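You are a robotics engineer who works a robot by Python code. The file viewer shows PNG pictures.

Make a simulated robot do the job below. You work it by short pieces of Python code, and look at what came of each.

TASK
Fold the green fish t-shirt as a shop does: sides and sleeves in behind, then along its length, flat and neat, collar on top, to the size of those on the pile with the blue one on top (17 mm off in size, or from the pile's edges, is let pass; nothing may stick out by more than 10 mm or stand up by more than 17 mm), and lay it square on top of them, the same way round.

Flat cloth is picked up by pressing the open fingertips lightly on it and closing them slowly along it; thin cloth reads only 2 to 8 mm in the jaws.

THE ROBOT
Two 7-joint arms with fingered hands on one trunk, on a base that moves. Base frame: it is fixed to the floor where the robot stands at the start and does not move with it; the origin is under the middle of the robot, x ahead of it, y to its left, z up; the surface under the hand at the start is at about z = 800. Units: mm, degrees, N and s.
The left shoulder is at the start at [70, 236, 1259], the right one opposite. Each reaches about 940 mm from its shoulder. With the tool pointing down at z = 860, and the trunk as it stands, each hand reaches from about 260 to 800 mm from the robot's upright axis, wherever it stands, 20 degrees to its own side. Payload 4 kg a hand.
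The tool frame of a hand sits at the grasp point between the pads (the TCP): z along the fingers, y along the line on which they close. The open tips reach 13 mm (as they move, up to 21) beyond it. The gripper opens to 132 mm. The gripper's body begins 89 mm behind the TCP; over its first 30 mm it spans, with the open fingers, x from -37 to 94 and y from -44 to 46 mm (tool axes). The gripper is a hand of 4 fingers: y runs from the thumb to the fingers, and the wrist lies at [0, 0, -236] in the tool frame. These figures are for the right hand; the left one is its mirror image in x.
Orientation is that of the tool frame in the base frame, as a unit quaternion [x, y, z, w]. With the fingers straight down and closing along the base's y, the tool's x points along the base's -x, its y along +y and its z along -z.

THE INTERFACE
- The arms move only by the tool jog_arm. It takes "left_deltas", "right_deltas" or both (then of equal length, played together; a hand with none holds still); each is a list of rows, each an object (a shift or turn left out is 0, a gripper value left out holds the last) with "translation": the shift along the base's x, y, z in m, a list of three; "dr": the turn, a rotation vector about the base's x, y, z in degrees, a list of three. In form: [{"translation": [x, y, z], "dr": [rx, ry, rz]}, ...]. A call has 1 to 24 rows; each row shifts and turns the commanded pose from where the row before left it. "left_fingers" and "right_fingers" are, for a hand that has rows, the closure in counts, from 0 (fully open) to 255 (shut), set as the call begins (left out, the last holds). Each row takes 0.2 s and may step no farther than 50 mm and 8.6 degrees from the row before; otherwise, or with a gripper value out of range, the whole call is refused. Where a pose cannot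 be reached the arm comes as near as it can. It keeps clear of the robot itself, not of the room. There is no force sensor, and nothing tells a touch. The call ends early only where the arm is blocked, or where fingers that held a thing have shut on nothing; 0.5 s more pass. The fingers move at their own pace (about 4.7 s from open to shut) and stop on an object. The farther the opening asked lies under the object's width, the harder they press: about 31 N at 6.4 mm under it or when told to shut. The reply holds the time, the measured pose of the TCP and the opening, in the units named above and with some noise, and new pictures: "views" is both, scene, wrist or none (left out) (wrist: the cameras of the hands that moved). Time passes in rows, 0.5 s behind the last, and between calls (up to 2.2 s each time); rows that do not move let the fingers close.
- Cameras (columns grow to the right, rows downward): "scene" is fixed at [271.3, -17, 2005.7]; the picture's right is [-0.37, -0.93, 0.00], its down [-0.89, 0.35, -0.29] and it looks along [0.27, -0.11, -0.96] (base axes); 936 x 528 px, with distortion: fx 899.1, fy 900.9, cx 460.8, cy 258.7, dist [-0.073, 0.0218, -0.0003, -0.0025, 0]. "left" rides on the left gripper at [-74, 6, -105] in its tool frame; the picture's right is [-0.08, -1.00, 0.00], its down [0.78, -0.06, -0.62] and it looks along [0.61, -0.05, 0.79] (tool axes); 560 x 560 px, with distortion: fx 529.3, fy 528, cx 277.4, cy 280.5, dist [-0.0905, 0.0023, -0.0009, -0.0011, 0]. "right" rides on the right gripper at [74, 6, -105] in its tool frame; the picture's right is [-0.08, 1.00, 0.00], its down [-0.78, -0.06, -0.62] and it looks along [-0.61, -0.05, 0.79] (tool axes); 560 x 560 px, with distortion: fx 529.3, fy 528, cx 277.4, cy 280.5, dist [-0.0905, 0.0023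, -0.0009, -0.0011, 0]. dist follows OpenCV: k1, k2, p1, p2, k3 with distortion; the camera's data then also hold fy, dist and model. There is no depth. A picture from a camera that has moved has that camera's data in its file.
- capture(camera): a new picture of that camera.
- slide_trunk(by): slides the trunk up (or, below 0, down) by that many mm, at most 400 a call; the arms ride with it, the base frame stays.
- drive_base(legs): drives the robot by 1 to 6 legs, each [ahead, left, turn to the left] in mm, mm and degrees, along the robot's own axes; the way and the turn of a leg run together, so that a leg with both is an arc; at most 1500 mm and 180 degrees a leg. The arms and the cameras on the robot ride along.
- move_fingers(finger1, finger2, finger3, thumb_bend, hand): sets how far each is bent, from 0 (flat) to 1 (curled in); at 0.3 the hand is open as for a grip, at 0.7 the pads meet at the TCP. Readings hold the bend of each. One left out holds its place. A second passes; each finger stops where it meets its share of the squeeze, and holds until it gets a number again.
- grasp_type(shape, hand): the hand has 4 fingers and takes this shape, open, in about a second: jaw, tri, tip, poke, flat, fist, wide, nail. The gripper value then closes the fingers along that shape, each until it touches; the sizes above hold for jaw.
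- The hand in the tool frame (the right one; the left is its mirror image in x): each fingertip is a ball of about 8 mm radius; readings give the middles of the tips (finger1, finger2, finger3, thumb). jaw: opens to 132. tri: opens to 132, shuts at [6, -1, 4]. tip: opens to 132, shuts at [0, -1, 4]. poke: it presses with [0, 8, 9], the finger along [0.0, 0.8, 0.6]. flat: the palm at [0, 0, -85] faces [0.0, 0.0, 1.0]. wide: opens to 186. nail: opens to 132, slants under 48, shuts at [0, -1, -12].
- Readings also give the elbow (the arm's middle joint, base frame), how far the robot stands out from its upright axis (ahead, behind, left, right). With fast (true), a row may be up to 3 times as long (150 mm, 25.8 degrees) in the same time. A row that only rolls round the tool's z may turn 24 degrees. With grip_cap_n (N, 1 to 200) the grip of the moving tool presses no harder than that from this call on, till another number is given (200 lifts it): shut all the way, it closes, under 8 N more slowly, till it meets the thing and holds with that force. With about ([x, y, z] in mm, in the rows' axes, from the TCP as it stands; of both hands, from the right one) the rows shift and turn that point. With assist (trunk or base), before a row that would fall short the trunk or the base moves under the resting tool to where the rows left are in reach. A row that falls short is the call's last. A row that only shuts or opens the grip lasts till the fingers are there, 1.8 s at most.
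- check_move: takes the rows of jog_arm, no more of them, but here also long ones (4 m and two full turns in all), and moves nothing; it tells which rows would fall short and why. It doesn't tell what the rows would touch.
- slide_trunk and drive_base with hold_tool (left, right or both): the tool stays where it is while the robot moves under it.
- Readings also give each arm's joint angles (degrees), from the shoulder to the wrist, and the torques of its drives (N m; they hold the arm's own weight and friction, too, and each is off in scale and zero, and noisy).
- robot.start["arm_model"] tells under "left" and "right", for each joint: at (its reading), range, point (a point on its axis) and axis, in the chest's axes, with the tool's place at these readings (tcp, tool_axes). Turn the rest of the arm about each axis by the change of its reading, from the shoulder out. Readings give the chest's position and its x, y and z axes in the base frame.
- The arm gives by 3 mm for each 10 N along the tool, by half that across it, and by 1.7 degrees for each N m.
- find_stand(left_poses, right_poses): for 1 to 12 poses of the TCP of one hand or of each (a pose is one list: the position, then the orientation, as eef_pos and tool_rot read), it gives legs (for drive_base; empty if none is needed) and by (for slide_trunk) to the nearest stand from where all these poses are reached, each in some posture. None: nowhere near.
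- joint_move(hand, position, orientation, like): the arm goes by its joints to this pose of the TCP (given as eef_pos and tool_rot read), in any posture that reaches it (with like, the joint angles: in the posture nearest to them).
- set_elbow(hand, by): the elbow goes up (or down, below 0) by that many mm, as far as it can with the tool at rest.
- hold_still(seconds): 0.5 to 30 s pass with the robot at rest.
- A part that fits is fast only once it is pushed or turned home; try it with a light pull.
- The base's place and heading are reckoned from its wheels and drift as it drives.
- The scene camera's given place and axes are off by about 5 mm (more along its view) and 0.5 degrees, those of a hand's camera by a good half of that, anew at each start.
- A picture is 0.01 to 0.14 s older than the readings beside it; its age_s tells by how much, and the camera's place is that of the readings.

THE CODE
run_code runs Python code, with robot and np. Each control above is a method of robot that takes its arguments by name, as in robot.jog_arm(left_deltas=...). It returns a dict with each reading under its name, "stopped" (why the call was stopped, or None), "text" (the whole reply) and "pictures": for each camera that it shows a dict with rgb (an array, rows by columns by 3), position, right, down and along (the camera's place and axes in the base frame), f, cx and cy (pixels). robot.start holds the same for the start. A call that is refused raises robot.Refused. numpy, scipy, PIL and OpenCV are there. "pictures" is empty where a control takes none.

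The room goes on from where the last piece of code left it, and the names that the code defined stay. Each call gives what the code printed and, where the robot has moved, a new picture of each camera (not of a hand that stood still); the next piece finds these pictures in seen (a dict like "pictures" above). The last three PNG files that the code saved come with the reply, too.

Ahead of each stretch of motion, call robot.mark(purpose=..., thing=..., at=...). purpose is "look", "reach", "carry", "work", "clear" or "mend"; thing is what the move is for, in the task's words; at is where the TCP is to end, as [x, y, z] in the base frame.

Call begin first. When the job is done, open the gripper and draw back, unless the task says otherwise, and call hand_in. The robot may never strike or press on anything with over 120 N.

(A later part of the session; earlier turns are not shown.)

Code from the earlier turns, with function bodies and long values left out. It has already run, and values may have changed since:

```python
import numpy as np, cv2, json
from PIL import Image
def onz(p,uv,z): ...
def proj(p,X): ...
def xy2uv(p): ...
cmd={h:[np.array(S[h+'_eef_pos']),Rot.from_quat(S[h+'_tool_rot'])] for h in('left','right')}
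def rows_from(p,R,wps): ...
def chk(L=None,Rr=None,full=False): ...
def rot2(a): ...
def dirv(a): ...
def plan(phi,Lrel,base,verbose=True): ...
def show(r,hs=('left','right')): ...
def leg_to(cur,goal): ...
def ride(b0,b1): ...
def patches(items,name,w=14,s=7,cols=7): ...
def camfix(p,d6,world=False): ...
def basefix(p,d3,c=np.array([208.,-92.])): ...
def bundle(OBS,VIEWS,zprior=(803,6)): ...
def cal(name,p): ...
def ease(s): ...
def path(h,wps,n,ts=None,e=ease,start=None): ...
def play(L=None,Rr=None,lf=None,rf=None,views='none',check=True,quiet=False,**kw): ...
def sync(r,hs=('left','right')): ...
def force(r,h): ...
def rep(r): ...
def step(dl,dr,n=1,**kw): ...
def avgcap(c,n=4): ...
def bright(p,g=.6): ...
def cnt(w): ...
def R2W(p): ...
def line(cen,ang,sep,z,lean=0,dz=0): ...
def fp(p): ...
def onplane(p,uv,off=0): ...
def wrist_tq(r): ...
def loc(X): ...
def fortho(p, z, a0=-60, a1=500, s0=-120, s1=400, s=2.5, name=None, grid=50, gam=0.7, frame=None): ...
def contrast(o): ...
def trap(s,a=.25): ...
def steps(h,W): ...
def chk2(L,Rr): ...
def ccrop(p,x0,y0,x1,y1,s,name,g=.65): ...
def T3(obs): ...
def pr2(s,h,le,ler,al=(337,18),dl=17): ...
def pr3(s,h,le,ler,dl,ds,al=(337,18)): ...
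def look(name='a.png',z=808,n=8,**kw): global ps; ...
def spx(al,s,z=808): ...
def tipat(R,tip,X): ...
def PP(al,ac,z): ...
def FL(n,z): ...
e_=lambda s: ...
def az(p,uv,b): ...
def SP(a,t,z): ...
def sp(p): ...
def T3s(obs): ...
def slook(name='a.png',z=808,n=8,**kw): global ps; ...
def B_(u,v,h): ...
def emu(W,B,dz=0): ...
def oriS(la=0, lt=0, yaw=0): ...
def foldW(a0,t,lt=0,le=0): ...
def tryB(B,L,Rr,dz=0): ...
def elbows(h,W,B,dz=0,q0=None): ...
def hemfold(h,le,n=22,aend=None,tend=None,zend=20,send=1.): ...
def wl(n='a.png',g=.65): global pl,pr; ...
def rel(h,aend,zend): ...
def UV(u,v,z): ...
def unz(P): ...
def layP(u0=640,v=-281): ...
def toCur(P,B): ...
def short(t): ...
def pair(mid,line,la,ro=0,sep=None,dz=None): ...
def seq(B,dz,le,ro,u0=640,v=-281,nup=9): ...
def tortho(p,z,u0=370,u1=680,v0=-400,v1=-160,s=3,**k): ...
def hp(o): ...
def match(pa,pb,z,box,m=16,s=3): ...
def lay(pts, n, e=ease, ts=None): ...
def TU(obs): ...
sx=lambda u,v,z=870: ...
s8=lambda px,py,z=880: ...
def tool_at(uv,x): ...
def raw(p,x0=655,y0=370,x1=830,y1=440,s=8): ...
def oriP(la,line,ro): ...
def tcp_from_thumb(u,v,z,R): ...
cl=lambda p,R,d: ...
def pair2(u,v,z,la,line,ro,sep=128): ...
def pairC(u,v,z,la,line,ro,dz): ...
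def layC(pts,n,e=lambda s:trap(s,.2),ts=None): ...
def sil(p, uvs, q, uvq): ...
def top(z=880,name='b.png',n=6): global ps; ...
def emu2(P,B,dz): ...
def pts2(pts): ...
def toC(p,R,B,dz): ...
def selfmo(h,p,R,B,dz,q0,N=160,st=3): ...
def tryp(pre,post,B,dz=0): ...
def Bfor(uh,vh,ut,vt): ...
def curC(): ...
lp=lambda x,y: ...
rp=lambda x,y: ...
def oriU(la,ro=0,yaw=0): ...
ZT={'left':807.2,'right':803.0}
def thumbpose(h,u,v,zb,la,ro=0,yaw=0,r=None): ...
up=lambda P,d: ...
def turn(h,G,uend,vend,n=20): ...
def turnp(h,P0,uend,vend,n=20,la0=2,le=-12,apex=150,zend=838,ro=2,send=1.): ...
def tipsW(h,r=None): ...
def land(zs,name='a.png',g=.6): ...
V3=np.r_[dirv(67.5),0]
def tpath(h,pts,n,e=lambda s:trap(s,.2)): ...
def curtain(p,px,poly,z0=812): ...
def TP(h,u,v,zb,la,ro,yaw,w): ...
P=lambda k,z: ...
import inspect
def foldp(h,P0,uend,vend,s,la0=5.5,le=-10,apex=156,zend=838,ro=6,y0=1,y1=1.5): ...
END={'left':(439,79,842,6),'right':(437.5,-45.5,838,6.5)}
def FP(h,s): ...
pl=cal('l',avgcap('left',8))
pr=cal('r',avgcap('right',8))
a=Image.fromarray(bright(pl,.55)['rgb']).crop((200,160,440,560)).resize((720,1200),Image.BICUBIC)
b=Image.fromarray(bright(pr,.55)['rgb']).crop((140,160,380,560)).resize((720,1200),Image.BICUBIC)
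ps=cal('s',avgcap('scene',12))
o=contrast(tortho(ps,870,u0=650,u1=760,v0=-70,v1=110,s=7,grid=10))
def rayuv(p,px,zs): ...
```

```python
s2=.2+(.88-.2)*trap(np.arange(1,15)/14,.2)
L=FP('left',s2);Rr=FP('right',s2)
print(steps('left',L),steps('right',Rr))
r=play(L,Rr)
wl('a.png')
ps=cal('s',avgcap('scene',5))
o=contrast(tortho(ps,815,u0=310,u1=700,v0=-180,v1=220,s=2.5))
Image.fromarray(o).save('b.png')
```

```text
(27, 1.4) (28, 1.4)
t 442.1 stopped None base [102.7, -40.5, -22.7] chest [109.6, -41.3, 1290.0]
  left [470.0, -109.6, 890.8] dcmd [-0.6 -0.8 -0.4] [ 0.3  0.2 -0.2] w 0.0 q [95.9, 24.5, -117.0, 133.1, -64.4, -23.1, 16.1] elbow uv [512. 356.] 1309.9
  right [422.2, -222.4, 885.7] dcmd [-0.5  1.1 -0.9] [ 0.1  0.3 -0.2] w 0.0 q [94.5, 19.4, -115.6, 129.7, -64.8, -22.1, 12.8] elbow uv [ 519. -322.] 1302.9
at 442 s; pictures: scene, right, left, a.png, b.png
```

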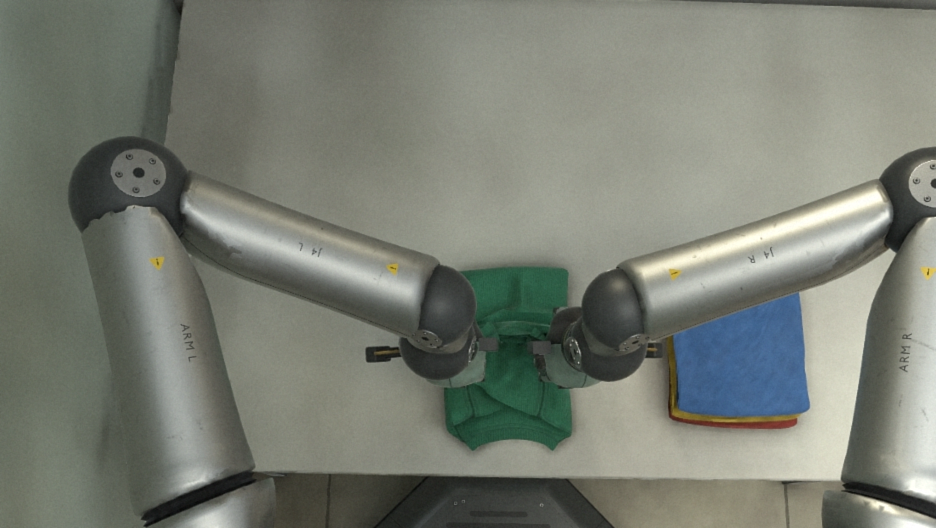

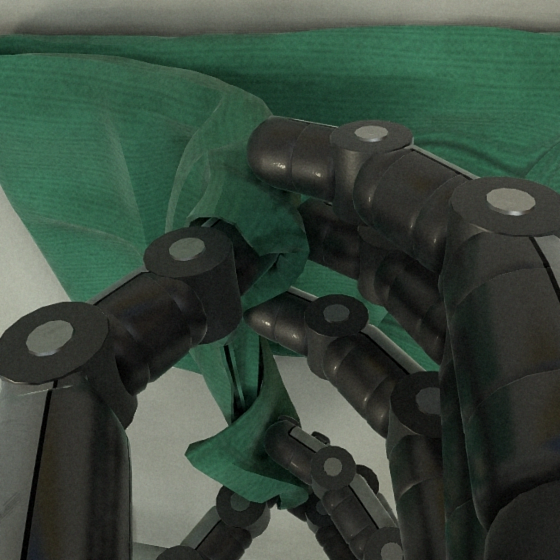

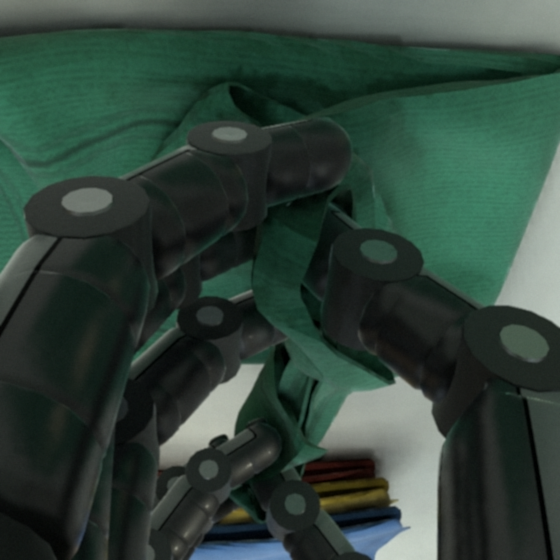

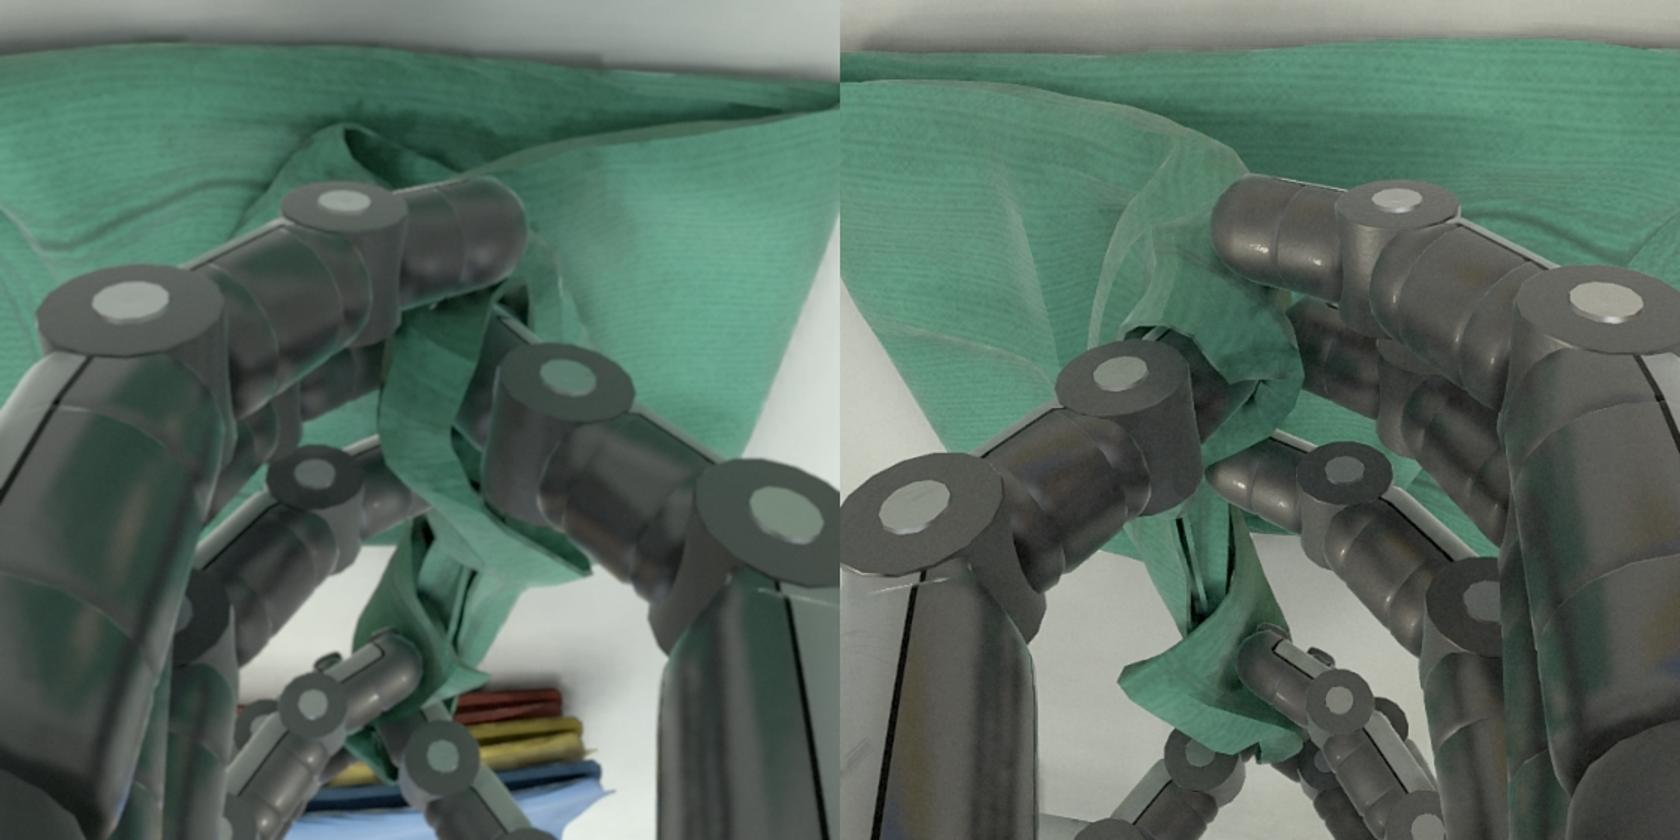

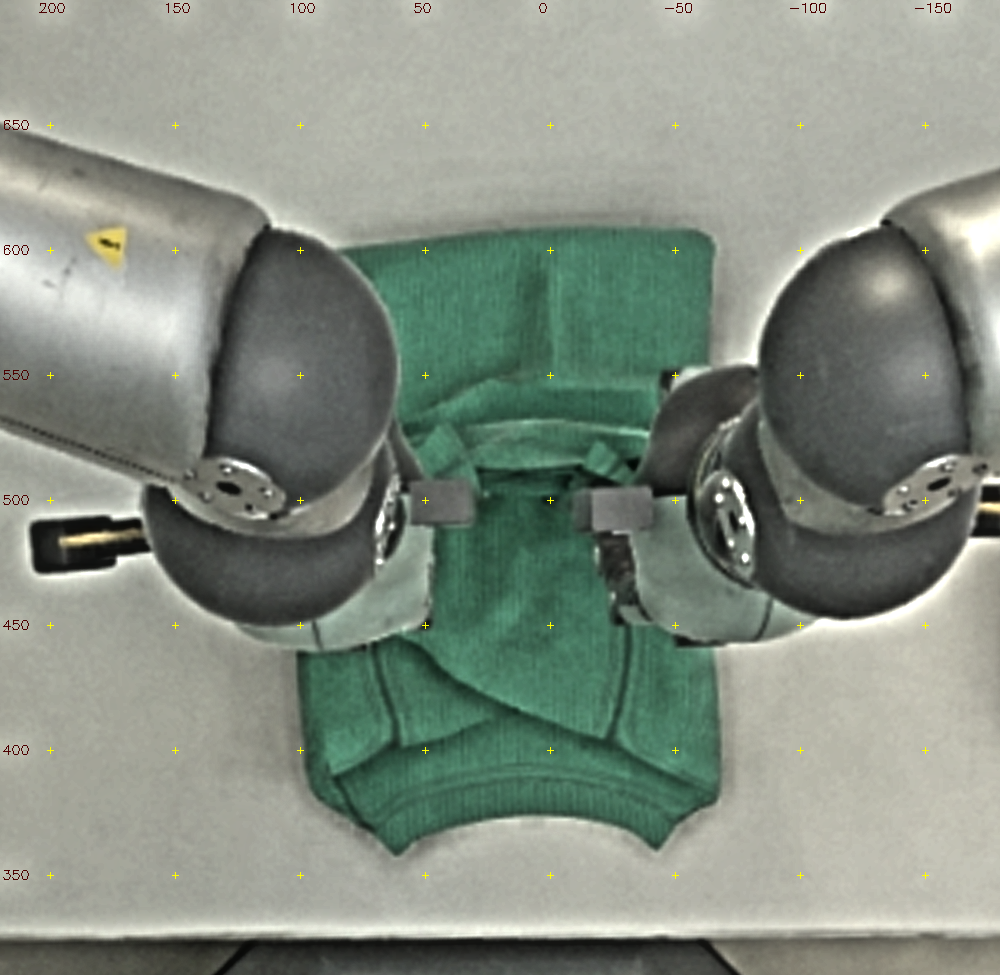

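```python
s3=.88+.12*trap(np.arange(1,6)/5,.3)
L=FP('left',s3);Rr=FP('right',s3)
print(steps('left',L),steps('right',Rr))
r=play(L,Rr)
wl('a.png')
ps=cal('s',avgcap('scene',5))
o=contrast(tortho(ps,815,u0=310,u1=700,v0=-180,v1=220,s=2.5))
Image.fromarray(o).save('b.png')
for h in cmd:
    T=tipsW(h);print(h,[ (xy2uv(t).round(1),round(t[2]-8-ZT[h],1)) for t in T])
```

```text
(18, 0.2) (18, 0.2)
t 444.1 stopped None base [102.7, -40.5, -22.7] chest [109.4, -41.3, 1290.0]
  left [434.9, -95.7, 841.2] dcmd [-0.9 -0.7 -0.8] [ 0.2 -0.   0.2] w 0.0 q [87.9, 20.9, -121.7, 133.0, -63.4, -34.7, 19.0] elbow uv [518. 337.] 1260.9
  right [387.3, -209.3, 837.6] dcmd [ 0.5  0.2 -0.4] [-0.1  0.1 -0.3] w 0.0 q [87.2, 16.0, -120.4, 129.8, -63.7, -32.9, 15.3] elbow uv [ 522. -303.] 1258.0
left [(array([444., 101.]), 22.8), (array([429.3,  77. ]), 17.9), (array([441.1,  56. ]), 25.8), (array([448.1,  77.6]), 24.9)]
right [(array([437.1, -68.4]), 20.4), (array([429.2, -44.7]), 18.9), (array([441.1, -21.2]), 26.9), (array([446.1, -44.5]), 23.8)]
at 444 s; pictures: scene, right, left, a.png, b.png
```

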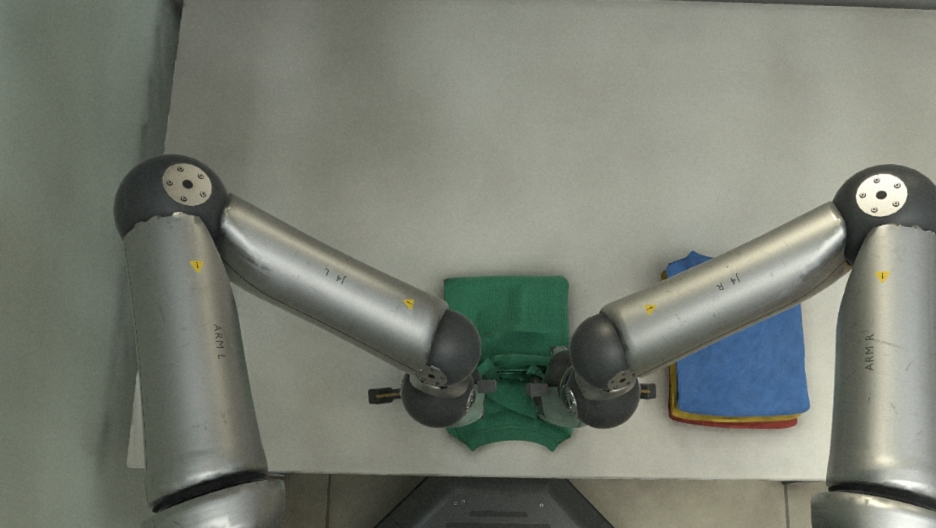

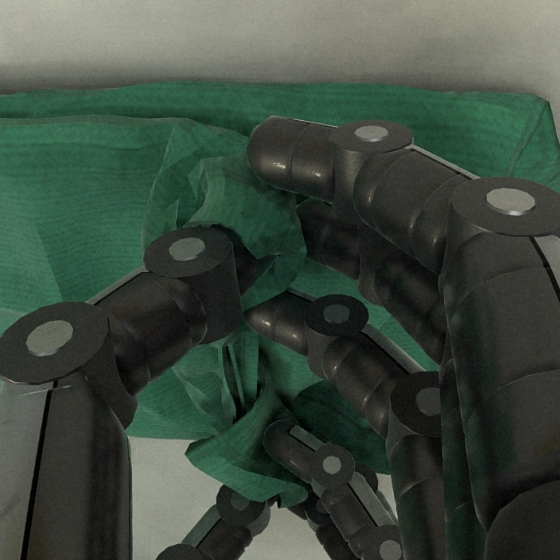

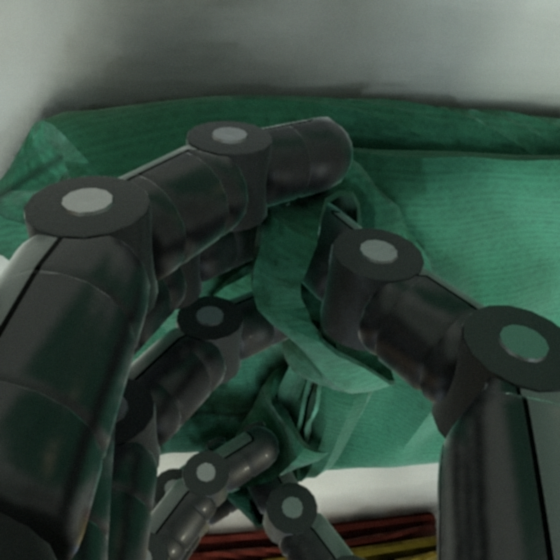

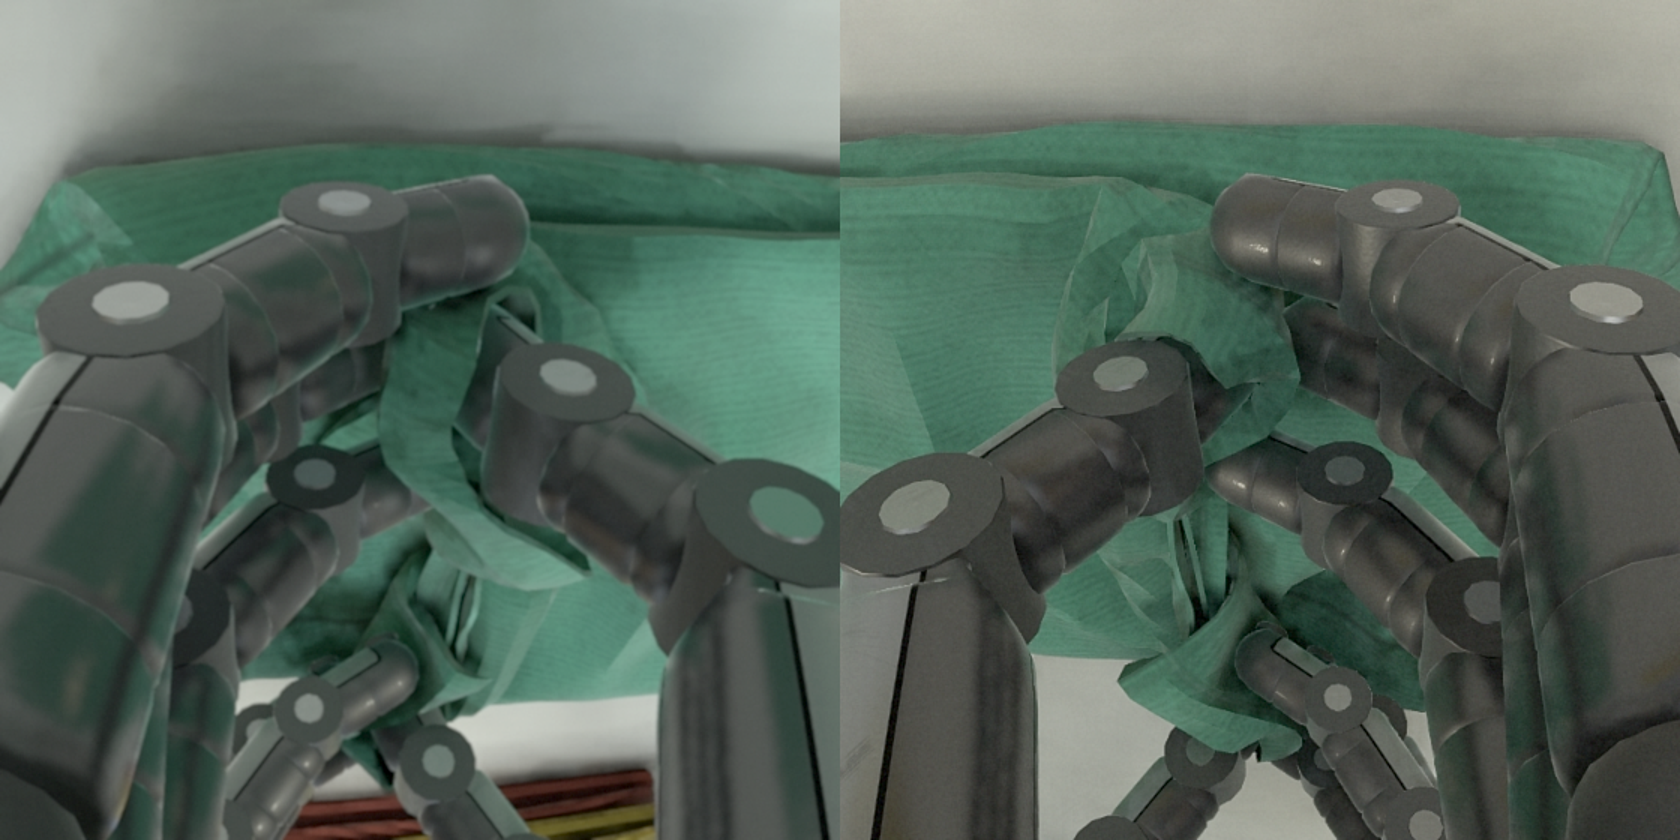

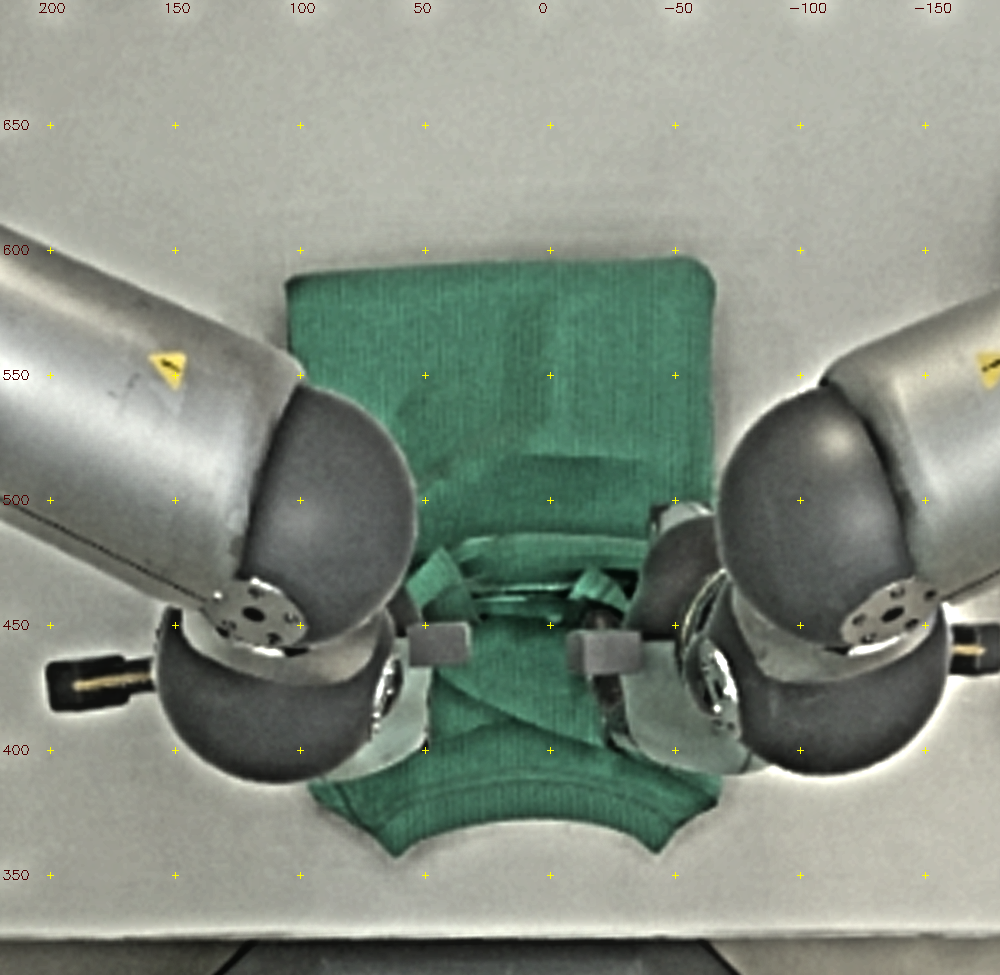

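```python
def relp(h):
    sg=1 if h=='left' else -1;v0=xy2uv(tipsW(h)[3])[1];v0={'left':78.5,'right':-45}[h];ro=sg*END[h][3]
    K=[(448,24.5,-9.5,5),(447,24,-8.5,11),(445,23.5,-7,17),(442,23,-5.5,22),(437,22,-3.5,27),(430,21,-1,28),(421,21,2,28),(412,21,4.5,28),(404,22,6.5,28),(398,28,8,28),(396,42,8,28),(400,62,7,28),(408,80,6,28),(412,88,5,28)]
    return [TP(h,u-(1.5 if h=='right' else 0),v0,zb,la,ro,1.5,w) for u,zb,la,w in K]
L=relp('left');Rr=relp('right')
print(steps('left',L),steps('right',Rr));print([tuple(np.r_[xy2uv(p),p[2]].round()) for p,_ in L])
print(short(chk2(L,Rr)))
```

```text
(20, 3.0) (20, 3.0)
[(435.0, 79.0, 842.0), (431.0, 79.0, 841.0), (427.0, 78.0, 840.0), (421.0, 78.0, 840.0), (414.0, 78.0, 840.0), (406.0, 78.0, 840.0), (398.0, 78.0, 841.0), (389.0, 78.0, 842.0), (381.0, 78.0, 844.0), (375.0, 78.0, 850.0), (373.0, 78.0, 864.0), (377.0, 78.0, 884.0), (385.0, 78.0, 902.0), (389.0, 78.0, 909.0)]
every row is in reach
at 444 s; pictures: scene
```

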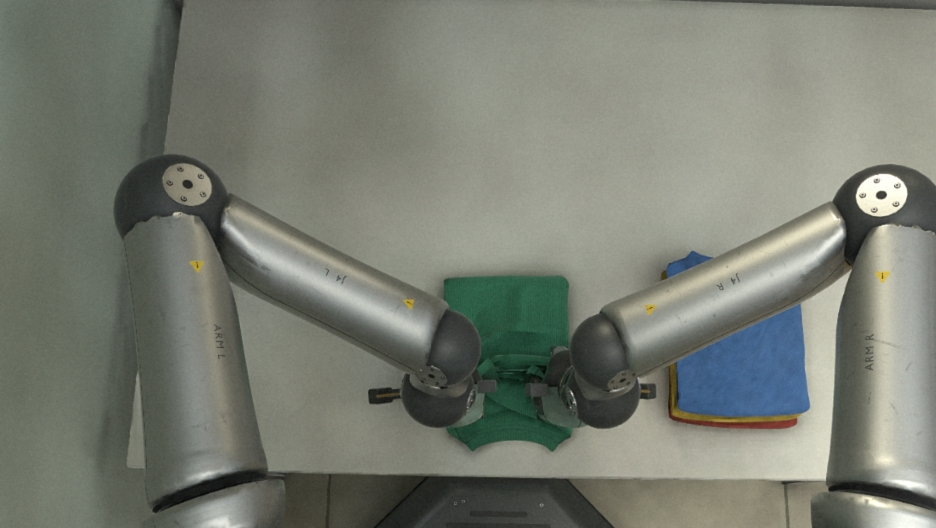

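```python
robot.mark(purpose='clear',thing='green fish t-shirt',at=[float(x) for x in L[-1][0]])
RL,RR_=L,Rr
r=play(RL[:7],RR_[:7],lf=cnt(28),rf=cnt(28),check=False)
wl('a.png')
ps=cal('s',avgcap('scene',5))
o=contrast(tortho(ps,815,u0=310,u1=700,v0=-180,v1=220,s=2.5))
Image.fromarray(o).save('b.png')
```

```text
t 446.0 stopped None base [102.7, -40.5, -22.7] chest [109.6, -41.3, 1286.9]
  left [396.5, -80.1, 840.3] dcmd [-0.7 -0.2 -0.7] [-0.   0.1  0.2] w 28.2 q [87.8, 23.3, -120.0, 132.9, -61.0, -22.0, 16.6] elbow uv [513. 350.] 1258.9
  right [349.0, -193.2, 837.0] dcmd [0.7 1.1 0.2] [ 0.   0.1 -0.1] w 28.6 q [86.1, 19.1, -117.8, 129.8, -61.9, -20.8, 12.2] elbow uv [ 517. -321.] 1249.9
at 446 s; pictures: scene, right, left, a.png, b.png
```

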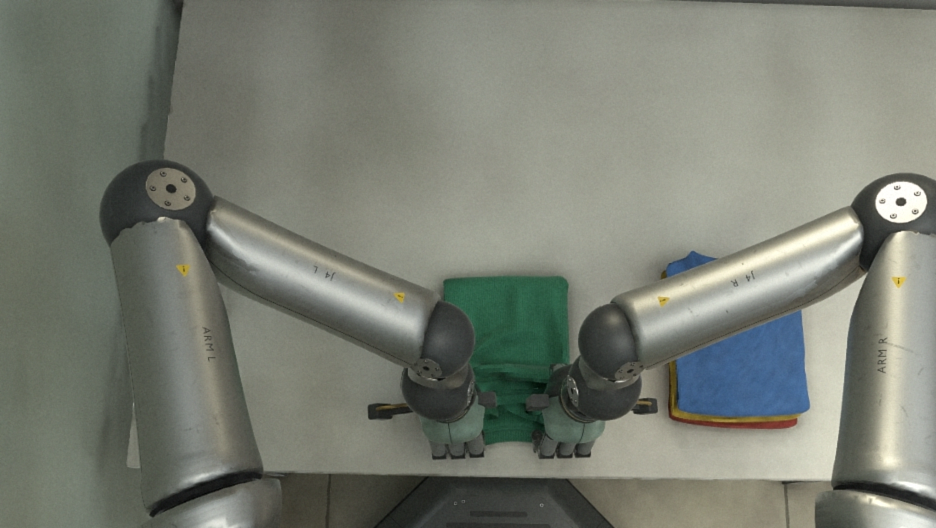

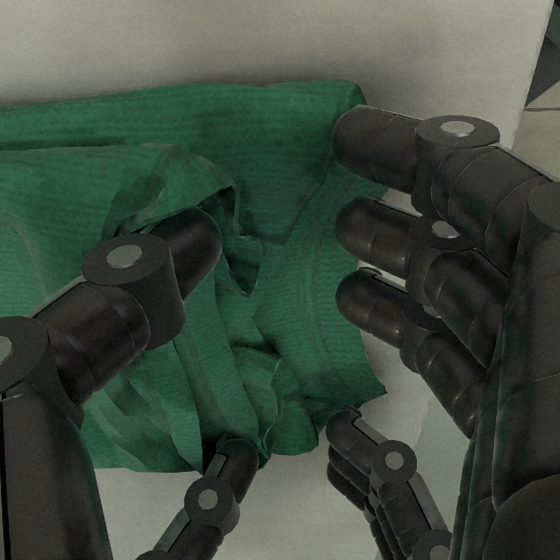

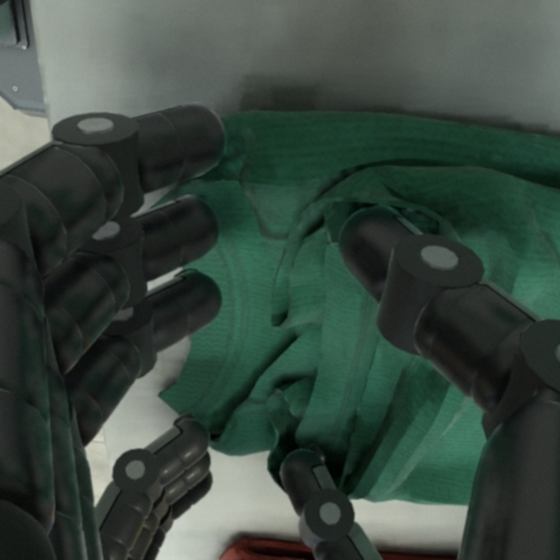

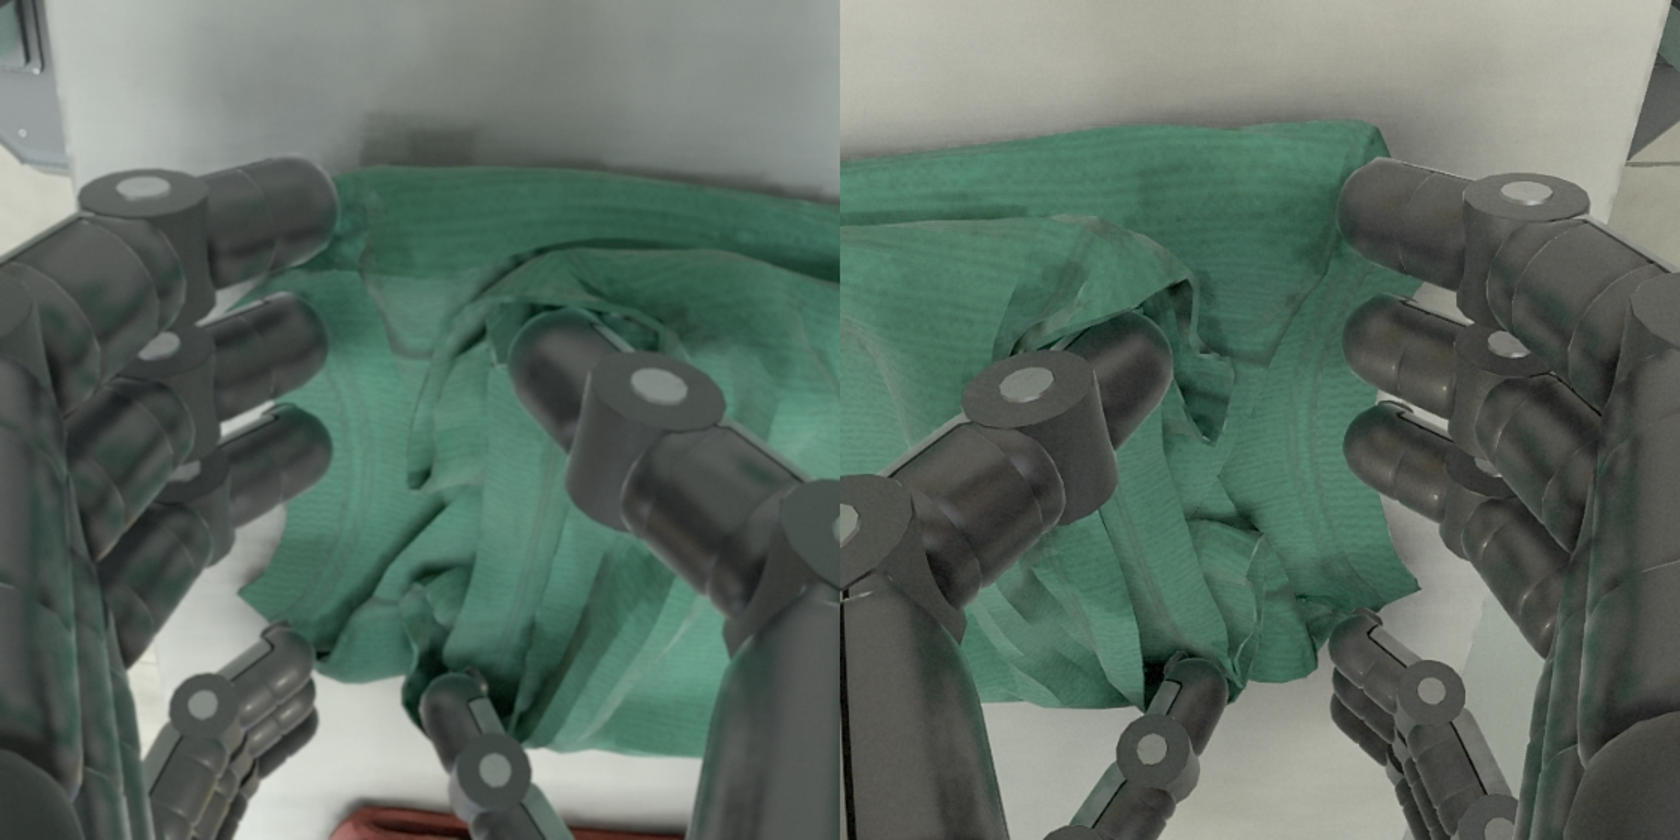

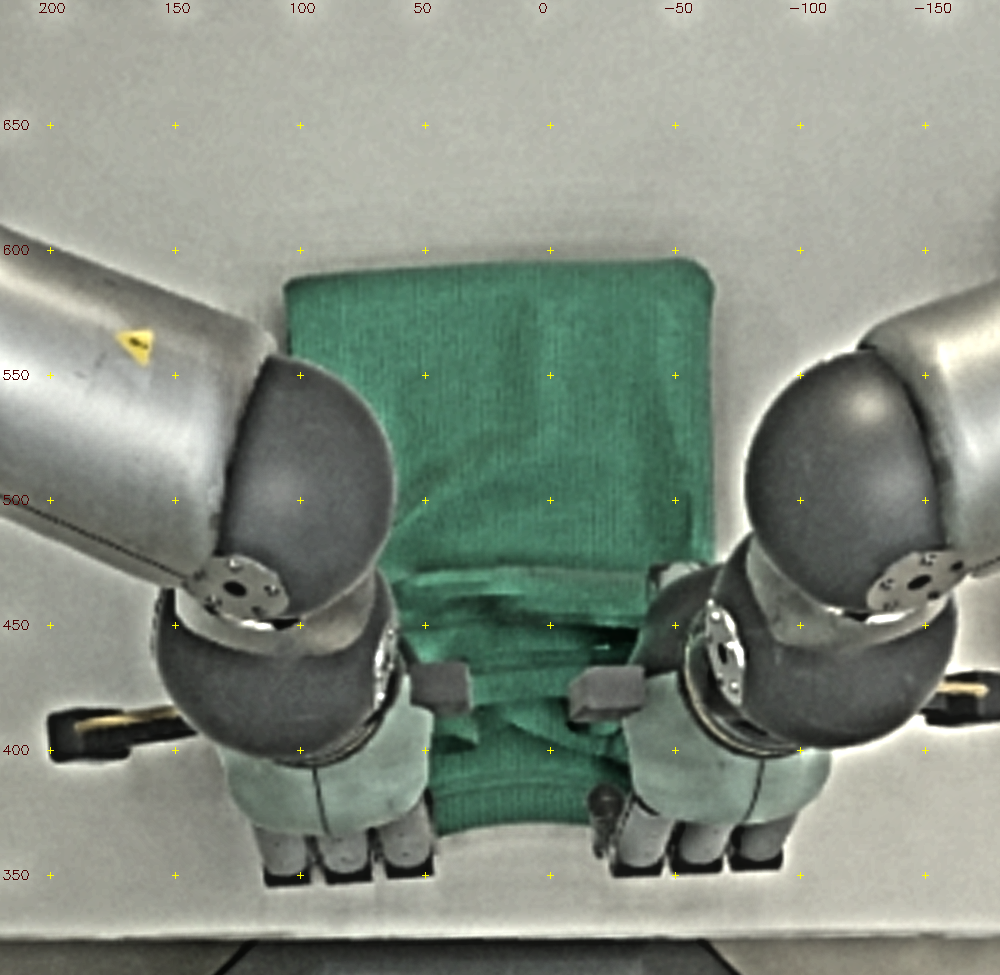

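```python
L=[(p+V3*min(5,2*(i+1)),R) for i,(p,R) in enumerate(RL[7:])]
Rr=[(p-V3*min(5,2*(i+1)),R) for i,(p,R) in enumerate(RR_[7:])]
r=play(L,Rr,check=False)
wl('a.png')
ps=cal('s',avgcap('scene',5))
o=contrast(tortho(ps,815,u0=310,u1=700,v0=-180,v1=220,s=2.5))
Image.fromarray(o).save('b.png')
```

```text
t 448.1 stopped None base [102.7, -40.5, -22.7] chest [109.4, -41.2, 1287.8]
  left [390.4, -72.1, 909.2] dcmd [-0.6 -0.1  0. ] [-0.   0.   0.1] w 28.2 q [96.6, 25.6, -113.8, 140.3, -64.5, -9.9, 23.5] elbow uv [509. 362.] 1313.0
  right [338.6, -195.0, 904.8] dcmd [ 0.3  0.6 -0.3] [ 0.1  0.3 -0.1] w 28.6 q [94.2, 21.9, -111.5, 137.0, -65.1, -9.1, 18.5] elbow uv [ 515. -335.] 1301.1
at 448 s; pictures: scene, right, left, a.png, b.png
```

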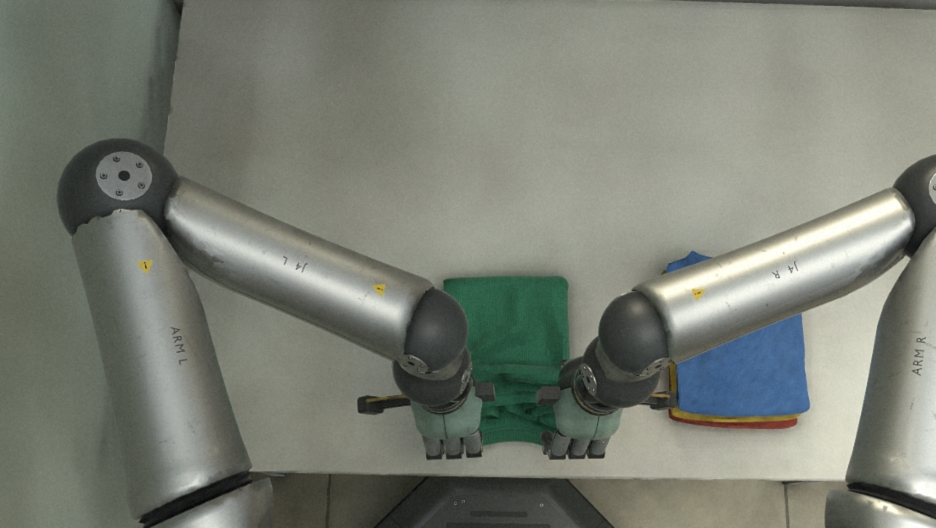

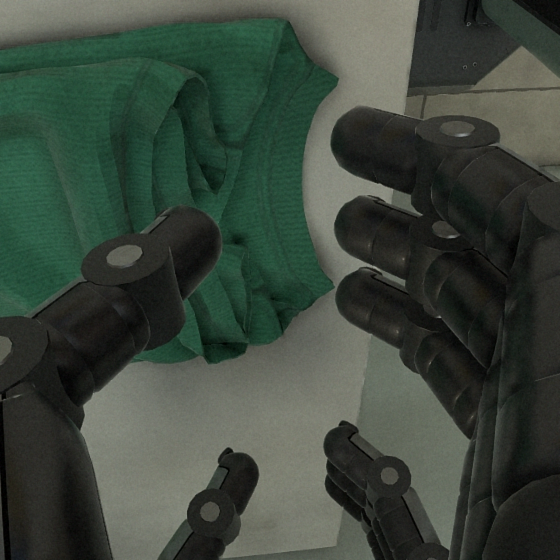

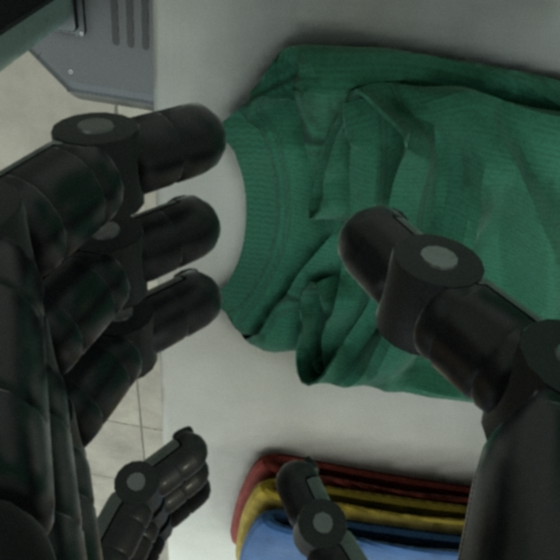

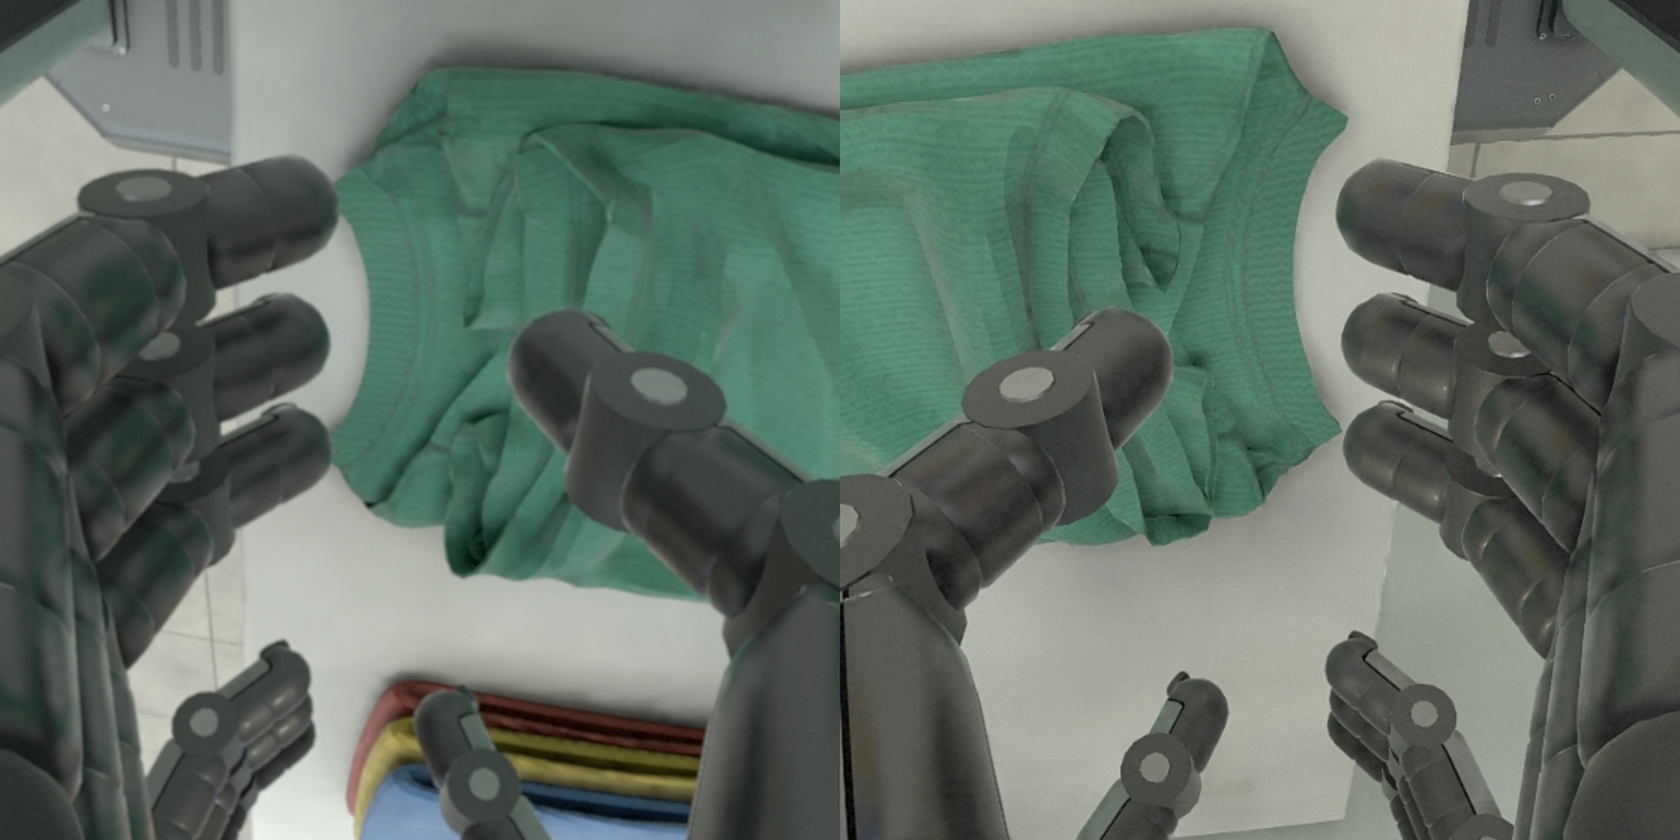

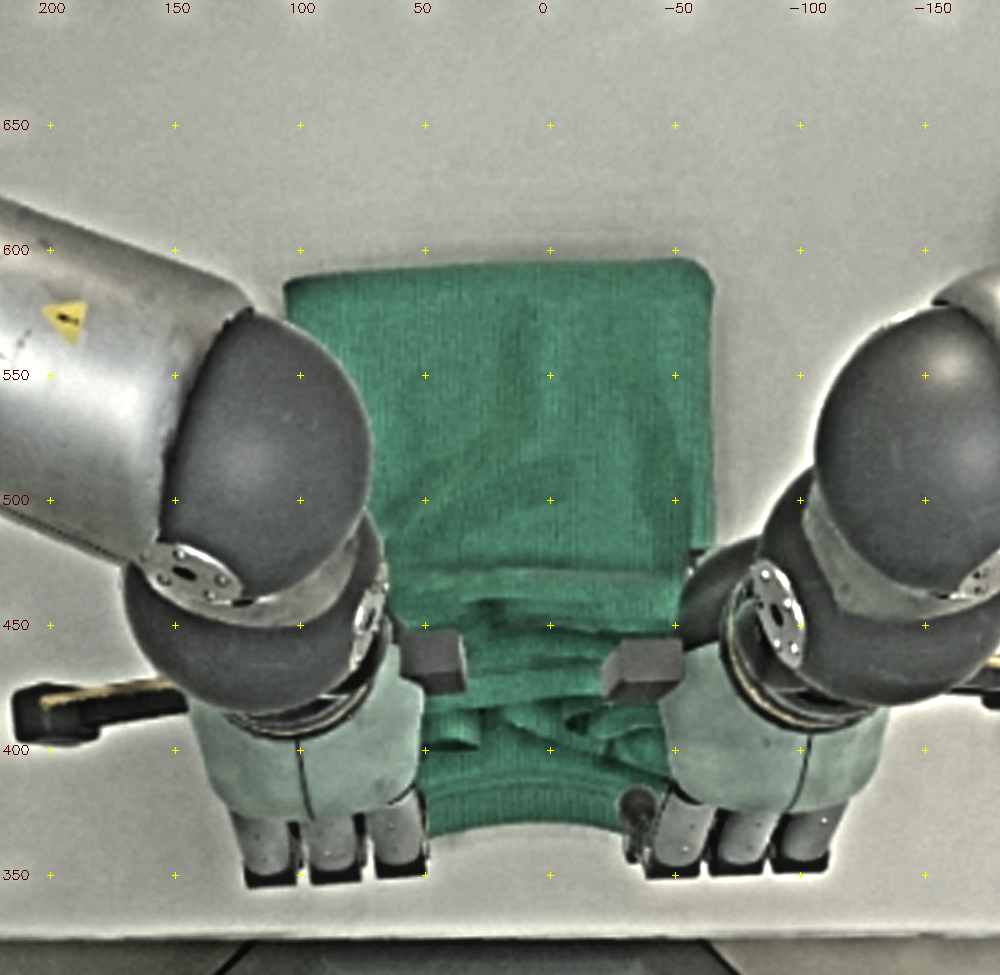

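```python
pl=cal('l',avgcap('left',8));pr=cal('r',avgcap('right',8));ps=cal('s',avgcap('scene',12))
kw=dict(u0=350,u1=540,v0=-80,v1=115,s=4,grid=20)
a=contrast(tortho(pl,826,**kw));b=contrast(tortho(pr,822,**kw));c=contrast(tortho(ps,825,**kw))
Image.fromarray(np.hstack([a,b])).save('a.png');Image.fromarray(c).save('b.png')
a=Image.fromarray(bright(pl,.55)['rgb']).crop((270,40,520,420)).resize((750,1140),Image.BICUBIC)
b=Image.fromarray(bright(pr,.55)['rgb']).crop((40,10,290,390)).resize((750,1140),Image.BICUBIC)
Image.fromarray(contrast(np.hstack([np.array(a),np.array(b)]))).save('c.png')
```

```text
at 448 s; pictures: a.png, b.png, c.png
```

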